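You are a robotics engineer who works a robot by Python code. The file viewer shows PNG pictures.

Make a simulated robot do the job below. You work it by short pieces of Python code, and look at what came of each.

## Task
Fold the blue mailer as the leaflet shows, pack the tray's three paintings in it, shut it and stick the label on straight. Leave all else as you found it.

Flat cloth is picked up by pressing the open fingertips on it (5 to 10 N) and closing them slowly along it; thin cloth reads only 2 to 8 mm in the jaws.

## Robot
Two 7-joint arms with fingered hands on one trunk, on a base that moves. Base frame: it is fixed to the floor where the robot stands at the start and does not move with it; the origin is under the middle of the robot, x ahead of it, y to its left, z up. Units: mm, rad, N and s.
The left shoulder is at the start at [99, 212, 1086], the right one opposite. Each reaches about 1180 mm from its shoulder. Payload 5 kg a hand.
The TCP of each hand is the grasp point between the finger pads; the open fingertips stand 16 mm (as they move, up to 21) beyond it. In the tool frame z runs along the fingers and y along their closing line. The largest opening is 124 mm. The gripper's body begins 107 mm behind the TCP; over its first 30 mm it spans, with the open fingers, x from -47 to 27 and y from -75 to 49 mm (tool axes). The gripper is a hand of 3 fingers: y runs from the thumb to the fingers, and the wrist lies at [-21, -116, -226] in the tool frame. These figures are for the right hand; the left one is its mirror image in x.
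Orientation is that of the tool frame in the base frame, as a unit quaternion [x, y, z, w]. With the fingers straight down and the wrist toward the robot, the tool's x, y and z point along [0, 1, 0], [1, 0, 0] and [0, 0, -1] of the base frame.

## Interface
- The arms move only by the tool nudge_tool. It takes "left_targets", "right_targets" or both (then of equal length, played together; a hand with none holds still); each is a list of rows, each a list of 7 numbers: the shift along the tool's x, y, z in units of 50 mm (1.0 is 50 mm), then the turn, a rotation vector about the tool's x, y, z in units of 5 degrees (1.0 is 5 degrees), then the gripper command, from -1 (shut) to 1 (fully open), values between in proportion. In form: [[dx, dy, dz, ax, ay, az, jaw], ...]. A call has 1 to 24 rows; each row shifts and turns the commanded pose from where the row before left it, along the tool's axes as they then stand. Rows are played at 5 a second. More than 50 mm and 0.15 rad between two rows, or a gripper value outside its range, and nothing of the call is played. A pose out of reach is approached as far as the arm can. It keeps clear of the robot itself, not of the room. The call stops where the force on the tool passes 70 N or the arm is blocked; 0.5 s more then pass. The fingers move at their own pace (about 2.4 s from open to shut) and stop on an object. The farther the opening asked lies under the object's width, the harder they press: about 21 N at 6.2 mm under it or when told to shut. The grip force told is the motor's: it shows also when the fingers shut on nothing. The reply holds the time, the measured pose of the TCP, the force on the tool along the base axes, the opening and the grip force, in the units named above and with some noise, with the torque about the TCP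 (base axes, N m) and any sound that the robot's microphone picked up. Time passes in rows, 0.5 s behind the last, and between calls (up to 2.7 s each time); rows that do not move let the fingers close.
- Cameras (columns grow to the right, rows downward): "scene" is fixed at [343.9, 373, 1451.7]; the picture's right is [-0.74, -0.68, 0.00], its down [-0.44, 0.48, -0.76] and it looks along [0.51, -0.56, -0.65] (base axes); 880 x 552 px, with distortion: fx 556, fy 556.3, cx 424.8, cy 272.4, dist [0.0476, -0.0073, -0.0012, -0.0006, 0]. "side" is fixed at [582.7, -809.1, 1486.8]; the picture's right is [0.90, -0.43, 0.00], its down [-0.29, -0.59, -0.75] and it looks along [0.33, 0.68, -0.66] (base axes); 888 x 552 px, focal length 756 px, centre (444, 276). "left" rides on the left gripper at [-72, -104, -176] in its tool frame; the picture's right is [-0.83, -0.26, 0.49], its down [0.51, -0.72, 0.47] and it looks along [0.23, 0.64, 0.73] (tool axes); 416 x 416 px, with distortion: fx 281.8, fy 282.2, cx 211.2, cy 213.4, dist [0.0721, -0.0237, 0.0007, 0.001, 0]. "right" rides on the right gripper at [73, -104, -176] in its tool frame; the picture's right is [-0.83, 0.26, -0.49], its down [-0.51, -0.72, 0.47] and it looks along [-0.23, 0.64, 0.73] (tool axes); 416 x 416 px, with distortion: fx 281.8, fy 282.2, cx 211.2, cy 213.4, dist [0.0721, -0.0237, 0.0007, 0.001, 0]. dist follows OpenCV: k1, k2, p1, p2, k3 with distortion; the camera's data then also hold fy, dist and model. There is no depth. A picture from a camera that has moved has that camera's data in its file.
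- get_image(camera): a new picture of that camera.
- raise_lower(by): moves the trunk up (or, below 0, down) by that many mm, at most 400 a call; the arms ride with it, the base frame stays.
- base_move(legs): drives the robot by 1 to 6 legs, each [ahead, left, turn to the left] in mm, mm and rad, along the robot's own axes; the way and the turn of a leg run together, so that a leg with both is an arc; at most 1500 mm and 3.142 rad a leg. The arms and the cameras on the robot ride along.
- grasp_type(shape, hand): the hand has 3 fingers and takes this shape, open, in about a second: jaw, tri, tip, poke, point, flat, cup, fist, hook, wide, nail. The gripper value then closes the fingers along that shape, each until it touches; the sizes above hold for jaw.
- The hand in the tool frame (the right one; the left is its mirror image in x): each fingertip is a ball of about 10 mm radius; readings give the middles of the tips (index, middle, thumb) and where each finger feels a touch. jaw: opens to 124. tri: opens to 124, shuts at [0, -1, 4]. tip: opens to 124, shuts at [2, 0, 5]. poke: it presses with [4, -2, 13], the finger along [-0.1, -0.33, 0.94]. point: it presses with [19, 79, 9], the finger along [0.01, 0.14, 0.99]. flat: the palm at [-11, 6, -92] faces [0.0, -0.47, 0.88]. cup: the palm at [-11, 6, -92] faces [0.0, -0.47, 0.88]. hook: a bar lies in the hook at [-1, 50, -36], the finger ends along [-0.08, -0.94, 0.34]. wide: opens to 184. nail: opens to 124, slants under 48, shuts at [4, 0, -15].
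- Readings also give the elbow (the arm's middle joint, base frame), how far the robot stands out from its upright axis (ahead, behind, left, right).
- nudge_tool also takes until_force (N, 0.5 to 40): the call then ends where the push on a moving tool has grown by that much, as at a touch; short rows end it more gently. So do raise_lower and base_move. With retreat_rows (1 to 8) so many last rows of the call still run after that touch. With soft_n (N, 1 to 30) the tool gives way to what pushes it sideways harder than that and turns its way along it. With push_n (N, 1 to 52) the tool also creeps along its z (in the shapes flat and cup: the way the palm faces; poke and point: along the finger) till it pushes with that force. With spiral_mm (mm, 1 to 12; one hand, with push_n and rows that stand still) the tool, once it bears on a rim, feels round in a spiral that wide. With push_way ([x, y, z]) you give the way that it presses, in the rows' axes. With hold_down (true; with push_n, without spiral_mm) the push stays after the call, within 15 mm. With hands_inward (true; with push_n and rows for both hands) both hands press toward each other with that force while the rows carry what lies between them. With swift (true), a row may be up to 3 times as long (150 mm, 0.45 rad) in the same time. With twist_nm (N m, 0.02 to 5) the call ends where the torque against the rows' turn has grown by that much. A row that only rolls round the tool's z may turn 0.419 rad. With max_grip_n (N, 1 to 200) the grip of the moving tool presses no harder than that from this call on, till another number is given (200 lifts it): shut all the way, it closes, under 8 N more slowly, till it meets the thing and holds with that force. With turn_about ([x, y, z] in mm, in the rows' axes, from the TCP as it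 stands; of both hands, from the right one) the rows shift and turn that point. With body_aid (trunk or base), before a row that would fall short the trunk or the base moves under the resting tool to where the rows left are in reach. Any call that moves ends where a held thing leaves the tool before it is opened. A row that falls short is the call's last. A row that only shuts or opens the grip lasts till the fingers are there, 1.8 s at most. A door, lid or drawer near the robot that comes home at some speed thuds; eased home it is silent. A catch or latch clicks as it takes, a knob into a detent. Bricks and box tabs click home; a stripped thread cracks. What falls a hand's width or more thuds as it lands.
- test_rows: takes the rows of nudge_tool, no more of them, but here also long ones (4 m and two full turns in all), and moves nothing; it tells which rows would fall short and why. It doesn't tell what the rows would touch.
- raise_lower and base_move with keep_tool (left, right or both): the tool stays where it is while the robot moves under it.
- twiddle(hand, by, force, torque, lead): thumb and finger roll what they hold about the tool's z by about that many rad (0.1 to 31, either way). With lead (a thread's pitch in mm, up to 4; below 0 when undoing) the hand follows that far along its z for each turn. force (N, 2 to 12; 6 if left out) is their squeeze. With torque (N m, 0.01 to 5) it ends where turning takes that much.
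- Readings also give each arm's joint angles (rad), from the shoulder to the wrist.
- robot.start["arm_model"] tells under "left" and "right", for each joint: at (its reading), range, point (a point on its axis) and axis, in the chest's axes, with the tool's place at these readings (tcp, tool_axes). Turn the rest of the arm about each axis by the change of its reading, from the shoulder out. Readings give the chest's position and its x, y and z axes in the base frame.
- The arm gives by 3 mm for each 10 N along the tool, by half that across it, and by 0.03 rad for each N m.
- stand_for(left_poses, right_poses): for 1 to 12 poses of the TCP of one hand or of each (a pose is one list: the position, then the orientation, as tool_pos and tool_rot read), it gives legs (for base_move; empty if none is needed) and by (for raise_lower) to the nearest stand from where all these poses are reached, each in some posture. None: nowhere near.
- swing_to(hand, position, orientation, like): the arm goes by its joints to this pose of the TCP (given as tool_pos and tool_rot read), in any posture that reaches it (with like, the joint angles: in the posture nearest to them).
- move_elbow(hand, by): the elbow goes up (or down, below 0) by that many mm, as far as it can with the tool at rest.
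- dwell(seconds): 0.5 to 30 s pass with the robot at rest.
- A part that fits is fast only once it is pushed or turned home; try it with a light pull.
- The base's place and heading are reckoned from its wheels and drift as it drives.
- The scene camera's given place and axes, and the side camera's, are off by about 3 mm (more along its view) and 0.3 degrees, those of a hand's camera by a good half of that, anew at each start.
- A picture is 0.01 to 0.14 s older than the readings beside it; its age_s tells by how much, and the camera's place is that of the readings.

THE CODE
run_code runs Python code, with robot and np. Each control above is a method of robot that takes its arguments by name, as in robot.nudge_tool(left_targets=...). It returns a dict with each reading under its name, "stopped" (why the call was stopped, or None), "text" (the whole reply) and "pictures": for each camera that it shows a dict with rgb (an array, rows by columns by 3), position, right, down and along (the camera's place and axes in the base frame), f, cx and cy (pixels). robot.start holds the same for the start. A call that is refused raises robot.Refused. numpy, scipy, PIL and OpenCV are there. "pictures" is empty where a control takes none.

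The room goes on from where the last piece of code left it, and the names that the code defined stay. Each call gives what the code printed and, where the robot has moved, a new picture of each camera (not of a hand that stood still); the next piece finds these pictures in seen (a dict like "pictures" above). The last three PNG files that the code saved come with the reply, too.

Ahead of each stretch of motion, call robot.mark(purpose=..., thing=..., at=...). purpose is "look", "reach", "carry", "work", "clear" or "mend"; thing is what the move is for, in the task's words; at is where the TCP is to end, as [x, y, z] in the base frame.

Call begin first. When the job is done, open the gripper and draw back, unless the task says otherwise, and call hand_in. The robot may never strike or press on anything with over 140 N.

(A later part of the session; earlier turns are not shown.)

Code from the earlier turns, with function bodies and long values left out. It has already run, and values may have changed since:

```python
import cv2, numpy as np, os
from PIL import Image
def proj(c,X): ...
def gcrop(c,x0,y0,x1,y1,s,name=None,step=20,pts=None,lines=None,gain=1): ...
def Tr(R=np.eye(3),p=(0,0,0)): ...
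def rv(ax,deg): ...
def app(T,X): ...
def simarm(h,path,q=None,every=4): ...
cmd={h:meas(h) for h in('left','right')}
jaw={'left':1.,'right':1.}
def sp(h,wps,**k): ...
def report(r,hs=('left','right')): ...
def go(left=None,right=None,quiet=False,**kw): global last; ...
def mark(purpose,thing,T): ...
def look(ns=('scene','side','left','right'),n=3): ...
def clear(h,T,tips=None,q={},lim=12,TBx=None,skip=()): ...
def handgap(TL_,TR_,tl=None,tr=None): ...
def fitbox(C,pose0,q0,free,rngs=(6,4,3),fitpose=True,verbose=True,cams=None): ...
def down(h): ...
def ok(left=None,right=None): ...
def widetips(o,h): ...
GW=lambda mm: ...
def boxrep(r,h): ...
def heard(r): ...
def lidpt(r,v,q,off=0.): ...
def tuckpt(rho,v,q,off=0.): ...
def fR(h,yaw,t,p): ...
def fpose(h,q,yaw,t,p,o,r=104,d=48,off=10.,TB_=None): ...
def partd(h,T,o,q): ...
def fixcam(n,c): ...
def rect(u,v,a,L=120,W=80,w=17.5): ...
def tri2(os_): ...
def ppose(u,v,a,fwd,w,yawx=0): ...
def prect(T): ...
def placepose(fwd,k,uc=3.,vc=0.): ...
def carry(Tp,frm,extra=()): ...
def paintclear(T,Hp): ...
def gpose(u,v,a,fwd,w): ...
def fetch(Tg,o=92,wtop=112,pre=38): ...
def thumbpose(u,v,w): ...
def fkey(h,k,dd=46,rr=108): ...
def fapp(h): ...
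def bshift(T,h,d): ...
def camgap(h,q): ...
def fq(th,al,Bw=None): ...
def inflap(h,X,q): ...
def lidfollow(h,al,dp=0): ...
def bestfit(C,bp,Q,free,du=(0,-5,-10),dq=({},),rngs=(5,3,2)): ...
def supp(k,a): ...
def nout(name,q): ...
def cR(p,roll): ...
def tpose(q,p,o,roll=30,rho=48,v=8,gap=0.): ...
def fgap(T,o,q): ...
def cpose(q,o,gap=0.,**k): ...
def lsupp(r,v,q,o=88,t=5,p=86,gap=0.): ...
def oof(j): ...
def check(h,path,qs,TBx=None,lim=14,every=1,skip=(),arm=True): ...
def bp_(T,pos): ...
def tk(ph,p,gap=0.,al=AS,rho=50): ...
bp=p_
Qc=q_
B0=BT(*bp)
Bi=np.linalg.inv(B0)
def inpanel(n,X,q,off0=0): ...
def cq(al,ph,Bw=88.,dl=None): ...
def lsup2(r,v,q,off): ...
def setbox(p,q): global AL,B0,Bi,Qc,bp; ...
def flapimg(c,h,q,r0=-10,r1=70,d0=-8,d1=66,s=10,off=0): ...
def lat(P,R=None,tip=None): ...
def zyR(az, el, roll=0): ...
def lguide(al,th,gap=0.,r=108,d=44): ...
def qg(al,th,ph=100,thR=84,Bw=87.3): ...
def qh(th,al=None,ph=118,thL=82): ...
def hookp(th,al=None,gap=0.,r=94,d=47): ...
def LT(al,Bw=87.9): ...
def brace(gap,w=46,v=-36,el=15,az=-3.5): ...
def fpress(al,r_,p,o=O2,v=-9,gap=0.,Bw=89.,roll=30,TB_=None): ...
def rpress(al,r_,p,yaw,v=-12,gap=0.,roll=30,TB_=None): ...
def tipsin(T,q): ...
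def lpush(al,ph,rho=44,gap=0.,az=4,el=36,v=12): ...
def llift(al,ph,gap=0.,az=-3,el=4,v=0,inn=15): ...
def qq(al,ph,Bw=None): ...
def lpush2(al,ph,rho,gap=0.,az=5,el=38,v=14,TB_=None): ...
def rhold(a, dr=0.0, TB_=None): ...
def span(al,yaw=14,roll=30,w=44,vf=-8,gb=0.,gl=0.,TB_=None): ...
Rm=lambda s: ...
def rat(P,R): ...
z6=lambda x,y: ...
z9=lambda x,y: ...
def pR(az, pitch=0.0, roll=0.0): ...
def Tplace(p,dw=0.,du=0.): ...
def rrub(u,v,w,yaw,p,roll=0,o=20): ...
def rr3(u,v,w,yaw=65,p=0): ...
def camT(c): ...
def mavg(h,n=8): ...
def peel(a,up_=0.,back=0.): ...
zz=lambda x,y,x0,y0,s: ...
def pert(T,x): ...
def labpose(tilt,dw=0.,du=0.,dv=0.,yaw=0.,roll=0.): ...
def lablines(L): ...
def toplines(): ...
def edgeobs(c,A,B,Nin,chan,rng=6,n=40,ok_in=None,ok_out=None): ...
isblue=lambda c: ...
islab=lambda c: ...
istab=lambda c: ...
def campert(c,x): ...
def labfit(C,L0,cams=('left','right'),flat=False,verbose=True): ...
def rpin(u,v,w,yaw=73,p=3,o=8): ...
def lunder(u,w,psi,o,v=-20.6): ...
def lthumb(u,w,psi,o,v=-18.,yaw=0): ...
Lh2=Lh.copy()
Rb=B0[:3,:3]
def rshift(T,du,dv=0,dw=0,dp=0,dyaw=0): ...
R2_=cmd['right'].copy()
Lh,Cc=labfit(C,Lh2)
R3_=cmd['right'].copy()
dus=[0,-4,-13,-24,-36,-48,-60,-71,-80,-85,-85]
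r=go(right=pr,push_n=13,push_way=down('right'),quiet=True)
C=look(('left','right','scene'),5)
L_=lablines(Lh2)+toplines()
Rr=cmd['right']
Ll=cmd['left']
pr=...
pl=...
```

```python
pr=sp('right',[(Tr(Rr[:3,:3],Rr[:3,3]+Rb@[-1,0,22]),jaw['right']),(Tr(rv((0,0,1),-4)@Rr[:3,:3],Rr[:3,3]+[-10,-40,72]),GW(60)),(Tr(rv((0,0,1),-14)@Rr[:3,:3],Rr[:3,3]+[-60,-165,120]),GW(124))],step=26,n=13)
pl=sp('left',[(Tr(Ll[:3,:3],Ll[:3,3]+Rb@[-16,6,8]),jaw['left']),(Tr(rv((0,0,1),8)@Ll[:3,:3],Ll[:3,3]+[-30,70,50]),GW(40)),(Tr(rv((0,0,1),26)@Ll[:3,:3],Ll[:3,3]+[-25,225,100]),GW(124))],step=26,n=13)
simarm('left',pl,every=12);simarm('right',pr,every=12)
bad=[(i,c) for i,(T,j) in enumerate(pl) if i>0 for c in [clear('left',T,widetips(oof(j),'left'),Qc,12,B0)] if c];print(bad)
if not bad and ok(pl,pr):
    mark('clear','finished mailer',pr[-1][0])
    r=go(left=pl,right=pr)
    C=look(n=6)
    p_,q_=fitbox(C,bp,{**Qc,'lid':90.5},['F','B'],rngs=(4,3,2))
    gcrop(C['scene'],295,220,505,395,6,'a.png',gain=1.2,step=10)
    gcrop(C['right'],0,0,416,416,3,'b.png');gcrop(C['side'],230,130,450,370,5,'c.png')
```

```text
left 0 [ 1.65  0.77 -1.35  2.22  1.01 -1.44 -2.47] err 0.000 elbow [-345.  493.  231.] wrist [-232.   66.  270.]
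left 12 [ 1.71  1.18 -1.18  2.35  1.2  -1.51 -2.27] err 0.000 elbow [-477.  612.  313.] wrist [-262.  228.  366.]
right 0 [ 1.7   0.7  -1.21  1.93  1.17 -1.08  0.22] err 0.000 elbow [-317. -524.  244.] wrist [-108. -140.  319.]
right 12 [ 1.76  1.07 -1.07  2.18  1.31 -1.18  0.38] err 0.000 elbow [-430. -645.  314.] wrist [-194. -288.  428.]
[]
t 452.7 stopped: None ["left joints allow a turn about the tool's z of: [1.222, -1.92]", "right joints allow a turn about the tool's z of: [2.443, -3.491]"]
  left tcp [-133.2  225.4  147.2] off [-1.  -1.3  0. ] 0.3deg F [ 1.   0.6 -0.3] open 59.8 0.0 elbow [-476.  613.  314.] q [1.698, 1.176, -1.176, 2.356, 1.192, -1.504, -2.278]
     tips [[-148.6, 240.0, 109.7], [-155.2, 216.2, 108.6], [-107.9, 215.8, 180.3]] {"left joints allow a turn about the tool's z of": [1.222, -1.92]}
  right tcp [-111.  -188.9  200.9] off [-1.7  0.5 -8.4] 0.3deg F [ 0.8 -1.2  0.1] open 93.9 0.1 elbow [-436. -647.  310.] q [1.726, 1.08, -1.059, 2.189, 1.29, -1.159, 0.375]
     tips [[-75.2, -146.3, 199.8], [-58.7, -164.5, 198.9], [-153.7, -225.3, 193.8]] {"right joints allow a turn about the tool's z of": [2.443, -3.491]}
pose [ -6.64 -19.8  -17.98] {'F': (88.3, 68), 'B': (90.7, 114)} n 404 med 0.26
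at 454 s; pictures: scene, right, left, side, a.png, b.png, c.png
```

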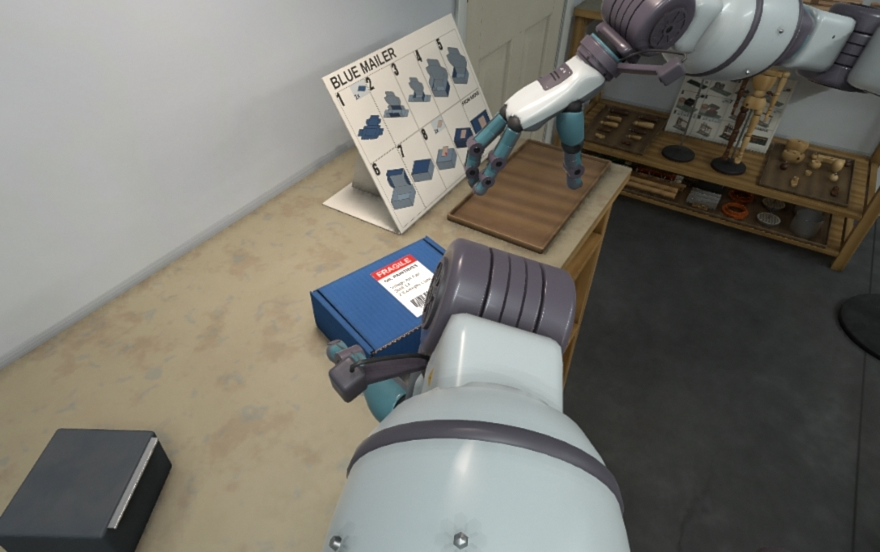

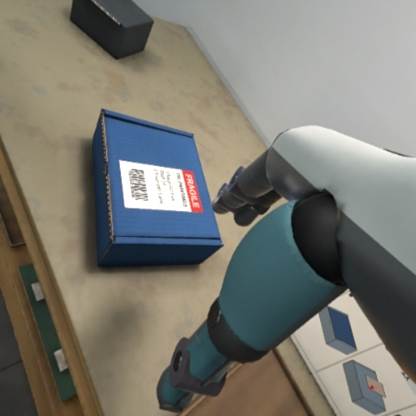

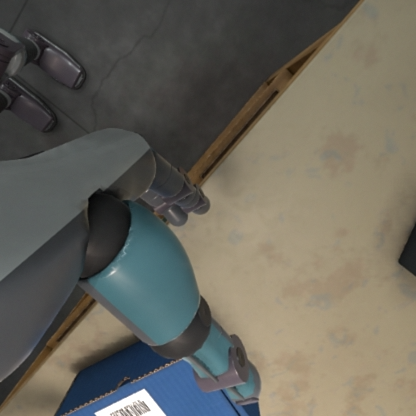

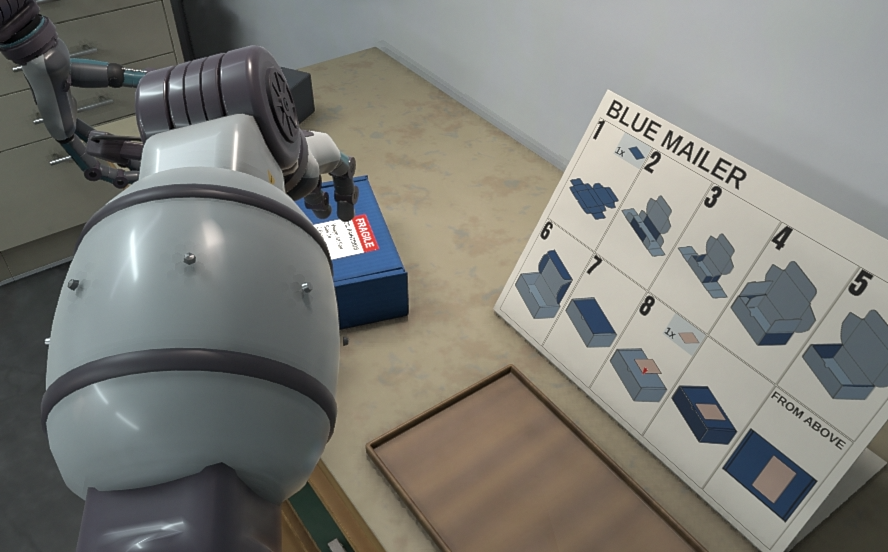

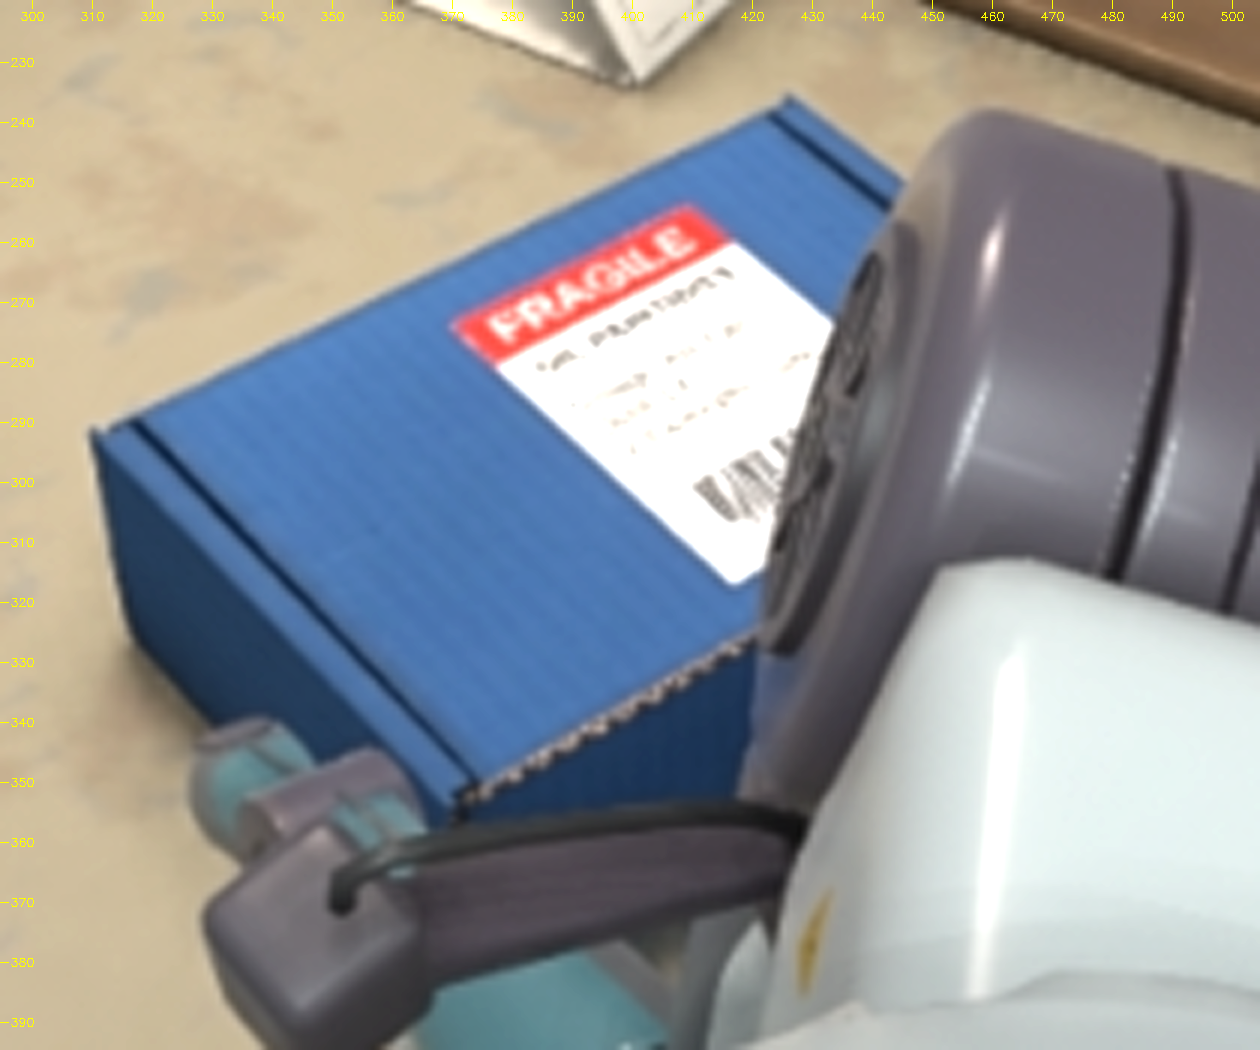

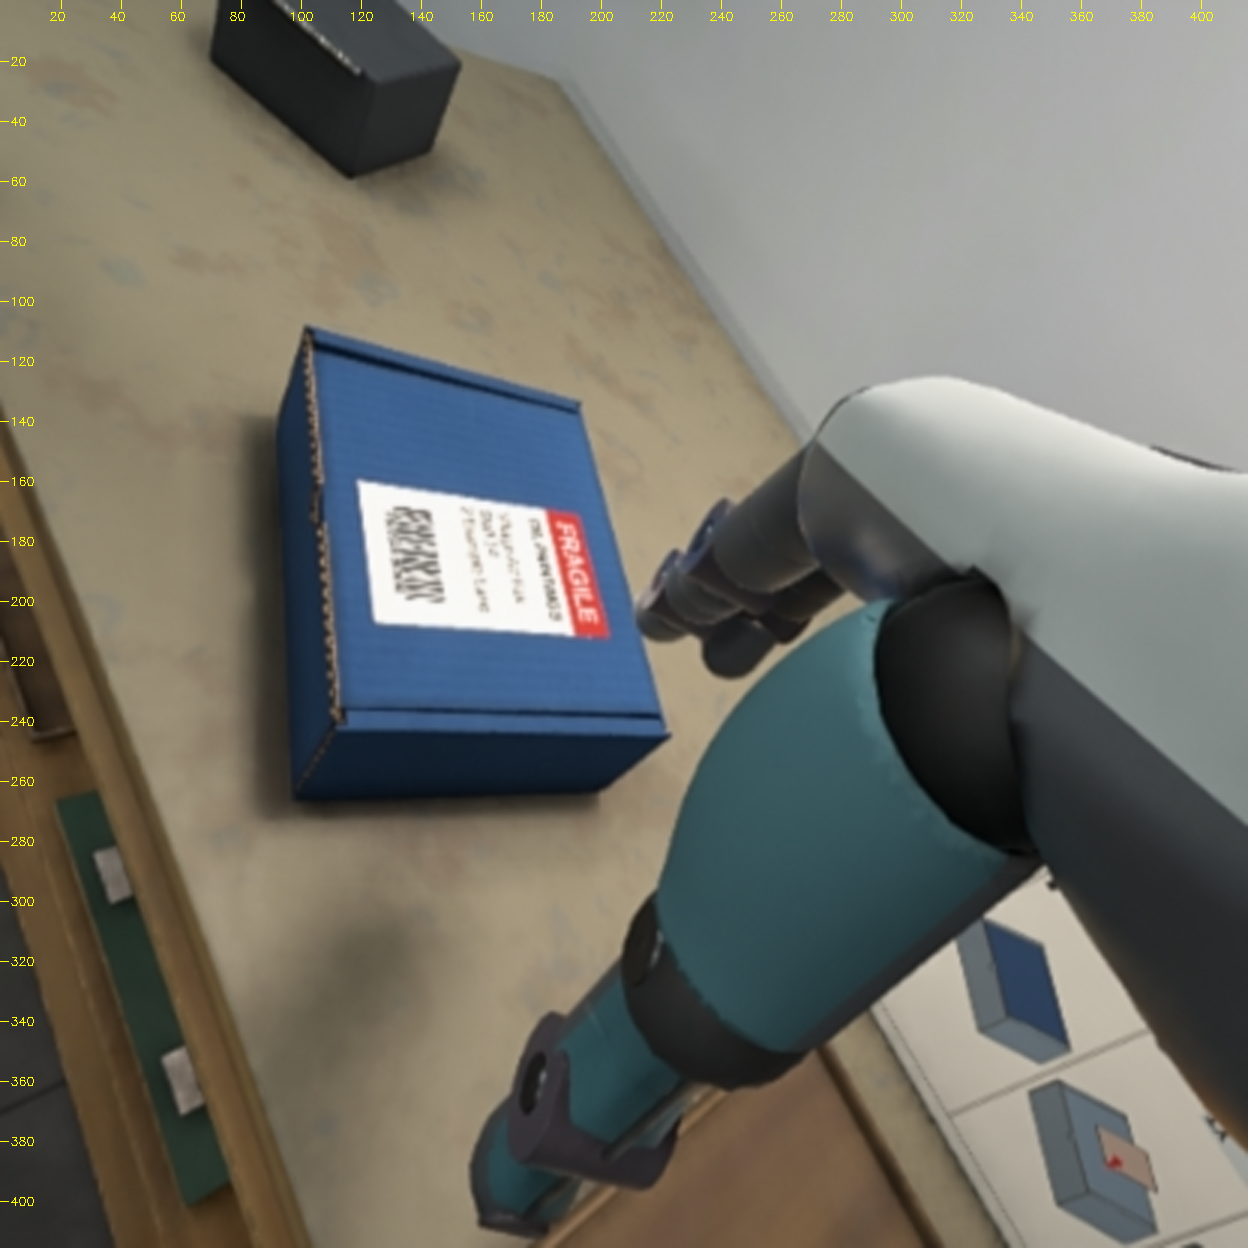

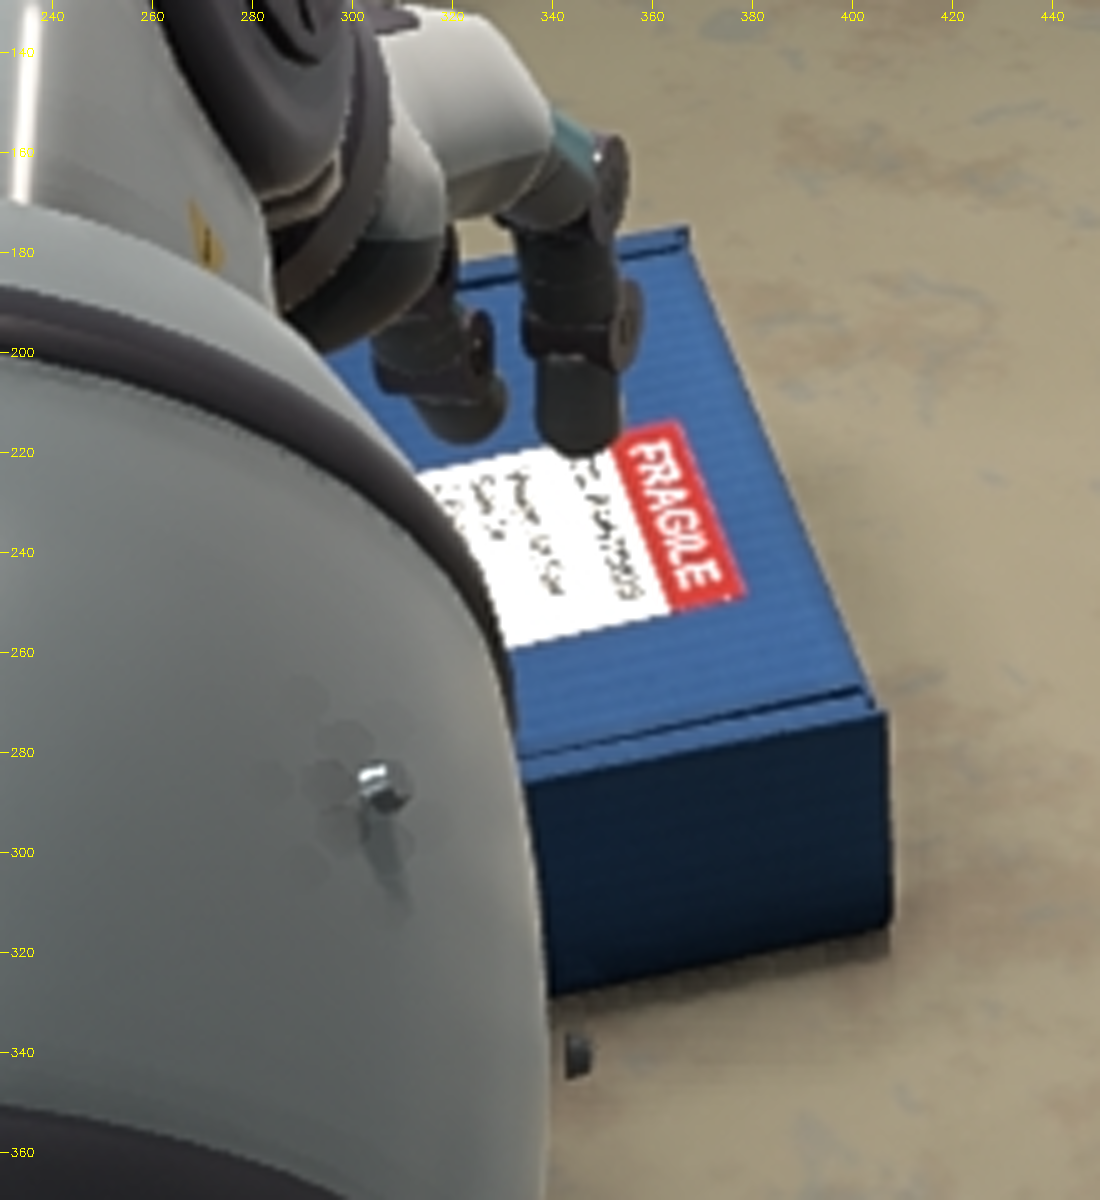

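```python
r=robot.dwell(seconds=6);last=r;report(r,['left','right']);print(heard(r))
C=look(n=8)
p_,q_=fitbox(C,bp,{**Qc,'lid':90.5},['F','B'],rngs=(4,3,2))
Lh,Cc=labfit(C,Lh2,cams=('right','scene','side'))
# top view of the lid
s=4;uu,vv=np.meshgrid(np.arange(95,-95,-1/s),np.arange(125,-125,-1/s),indexing='ij')
uv=proj(Cc['right'],app(B0,np.stack([uu,vv,np.full_like(uu,72.)],-1).reshape(-1,3))).reshape(uu.shape+(2,)).astype(np.float32)
Image.fromarray(cv2.remap(Cc['right']['rgb'],uv[...,0],uv[...,1],cv2.INTER_CUBIC)).save('a.png')
Image.fromarray(np.vstack([robot.start['pictures']['scene']['rgb'],C['scene']['rgb']])).save('b.png')
Image.fromarray(np.vstack([robot.start['pictures']['side']['rgb'],C['side']['rgb']])).save('c.png')
```

```text
t 459.7 stopped: None []
  left tcp [-133.   225.   147.1] off [-0.8 -1.7 -0.1] 0.3deg F [-0.2  0.5  0.2] open 123.3 0.0 elbow [-475.  614.  315.] q [1.698, 1.175, -1.178, 2.356, 1.192, -1.506, -2.278]
     tips [[-164.3, 245.4, 86.2], [-171.4, 222.0, 84.7], [-93.9, 211.7, 206.2]] {'left_mean force': [-0.04, 0.06, 0.0]}
  right tcp [-110.8 -189.1  200.7] off [-1.5  0.4 -8.6] 0.3deg F [-0.5  0.4  0.9] open 123.3 0.0 elbow [-432. -648.  309.] q [1.726, 1.079, -1.059, 2.187, 1.292, -1.161, 0.375]
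     tips [[-63.2, -136.9, 201.0], [-45.6, -154.8, 200.6], [-166.3, -236.3, 194.7]] {'right_mean force': [0.02, 0.05, 0.03]}
EXTRA []
None
pose [ -6.64 -19.79 -18.  ] {'F': (88.3, 72), 'B': (90.7, 114)} n 408 med 0.27
n {('right', 0, 0): 40, ('right', 0, 2): 36, ('right', 1, 0): 18, ('right', 1, 1): 17, ('right', 1, 2): 40, ('right', 1, 3): 37, ('scene', 0, 0): 1, ('scene', 0, 1): 12, ('scene', 0, 2): 40, ('scene', 1, 0): 9, ('scene', 1, 1): 7, ('scene', 1, 2): 40, ('side', 0, 0): 9, ('side', 0, 2): 40, ('side', 1, 0): 5, ('side', 1, 1): 7, ('side', 1, 2): 40} med 0.05
x [ 0.52  0.45 -0.09 -0.16  0.01 -0.14  0.18 -0.94  0.23  0.   -0.07 -0.23  0.08 -0.14 -0.09 -0.01  0.04 -0.   -0.07  0.26  0.11  0.11  0.05  0.03  0.23  0.37 -0.07]
{'fl': [55.2, 19.4, 73.4], 'fr': [55.8, -57.1, 73.5], 'nl': [-59.2, 18.5, 69.9], 'nr': [-58.6, -58.0, 70.0]}
yaw long 0.44  yaw far edge 0.44 tilt -1.7 roll -0.08
at 460 s; pictures: scene, side, a.png, b.png, c.png
```

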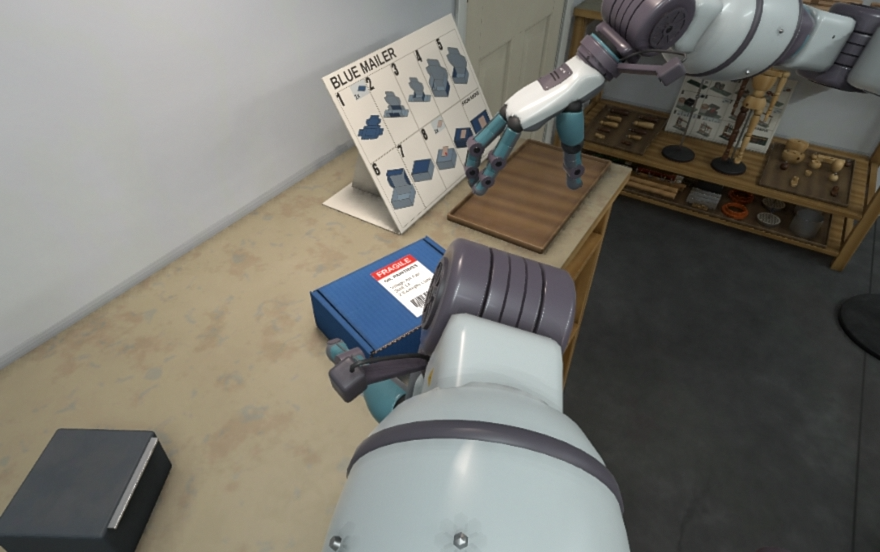

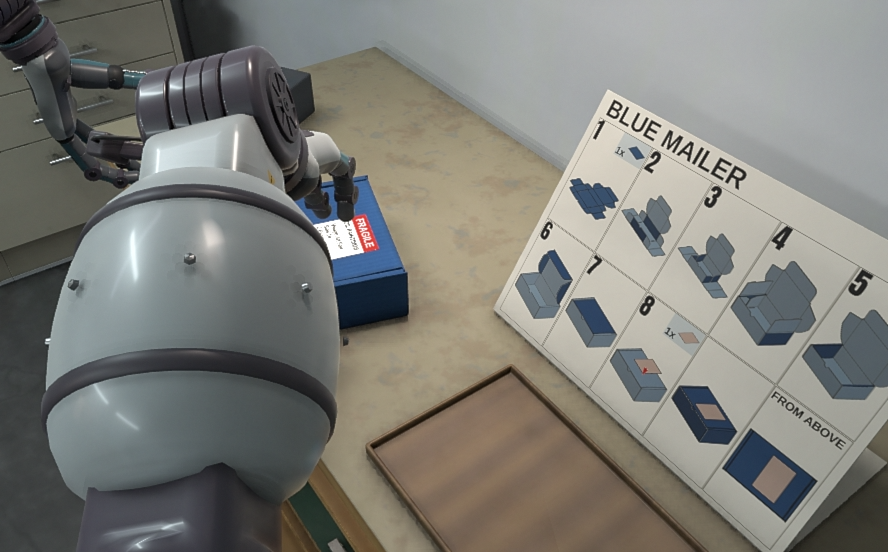

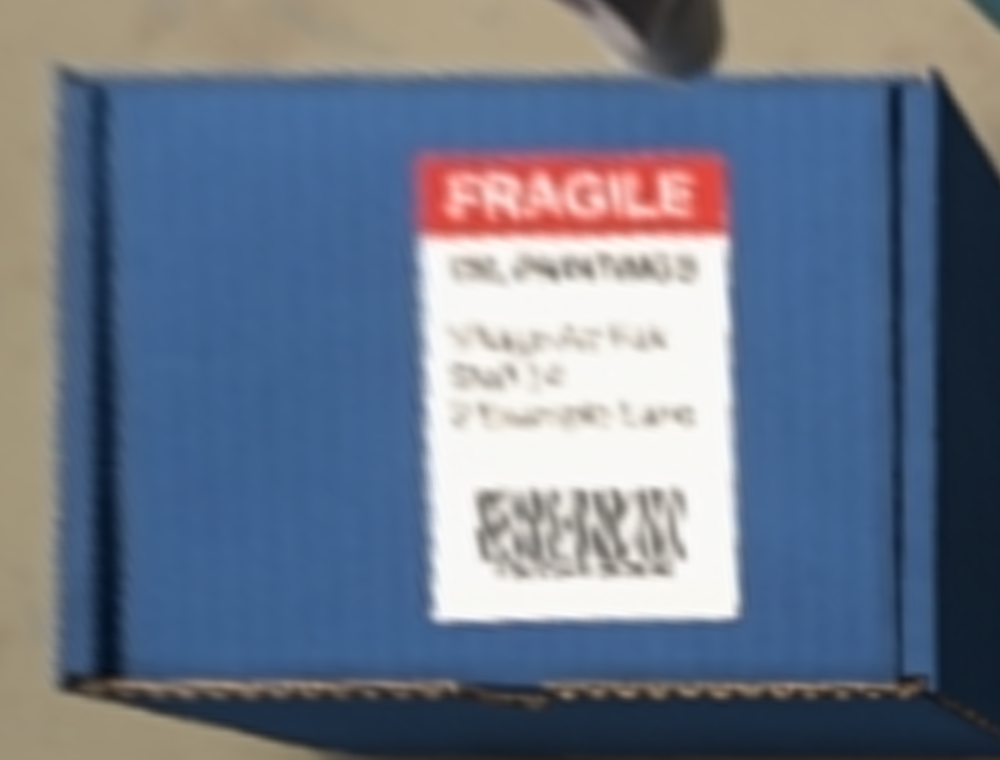

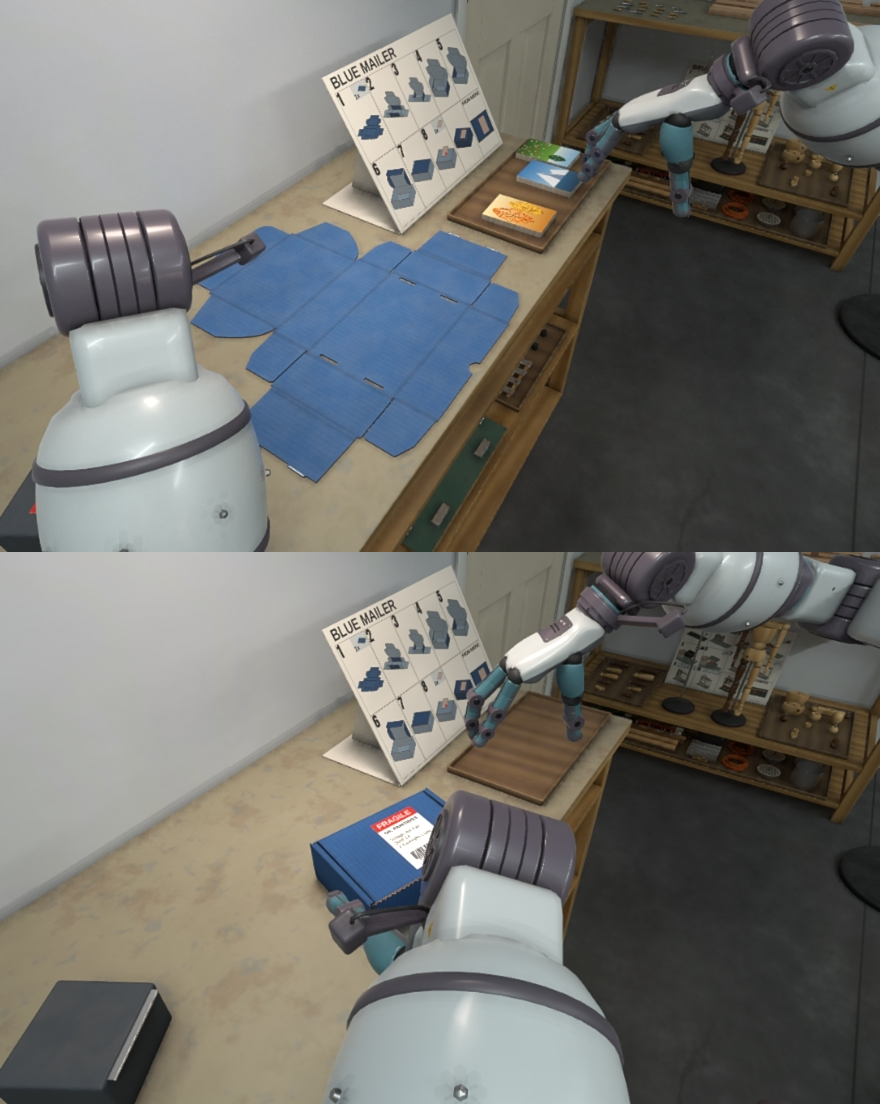

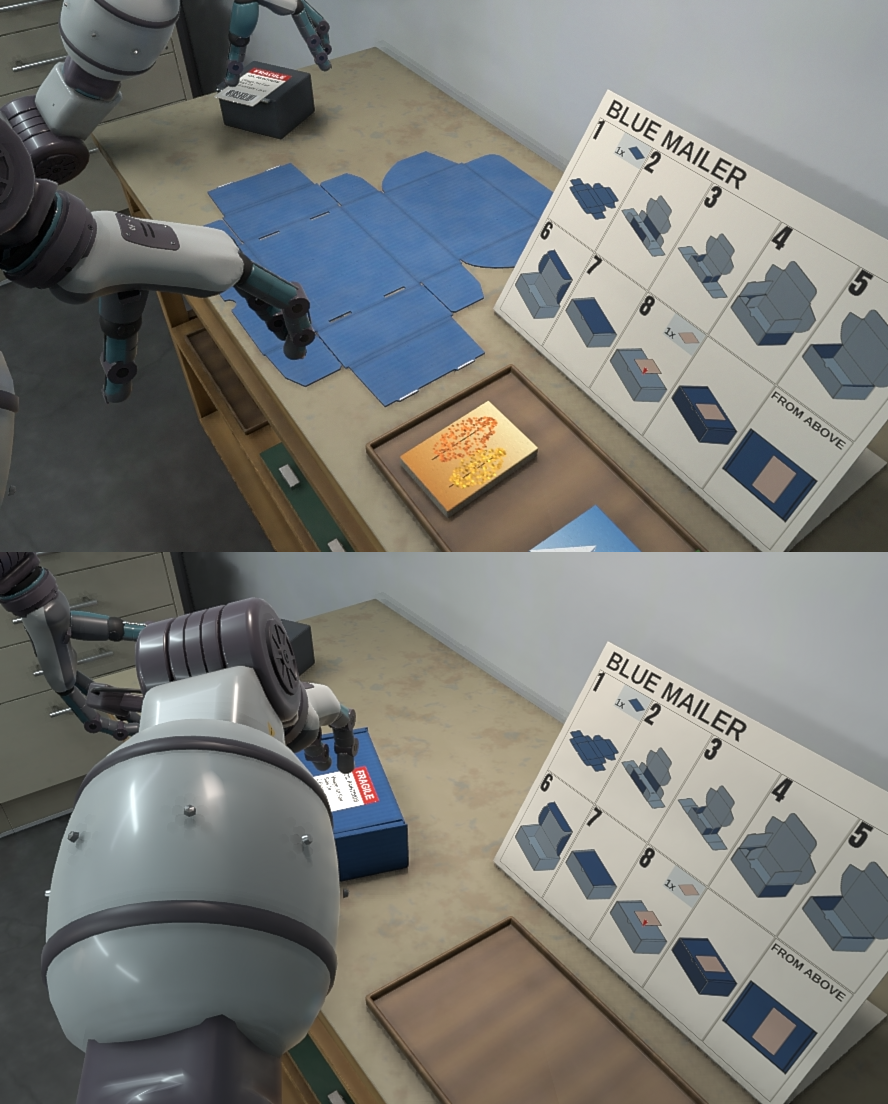

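Request:
hand_in()

```text
Handed in.
```

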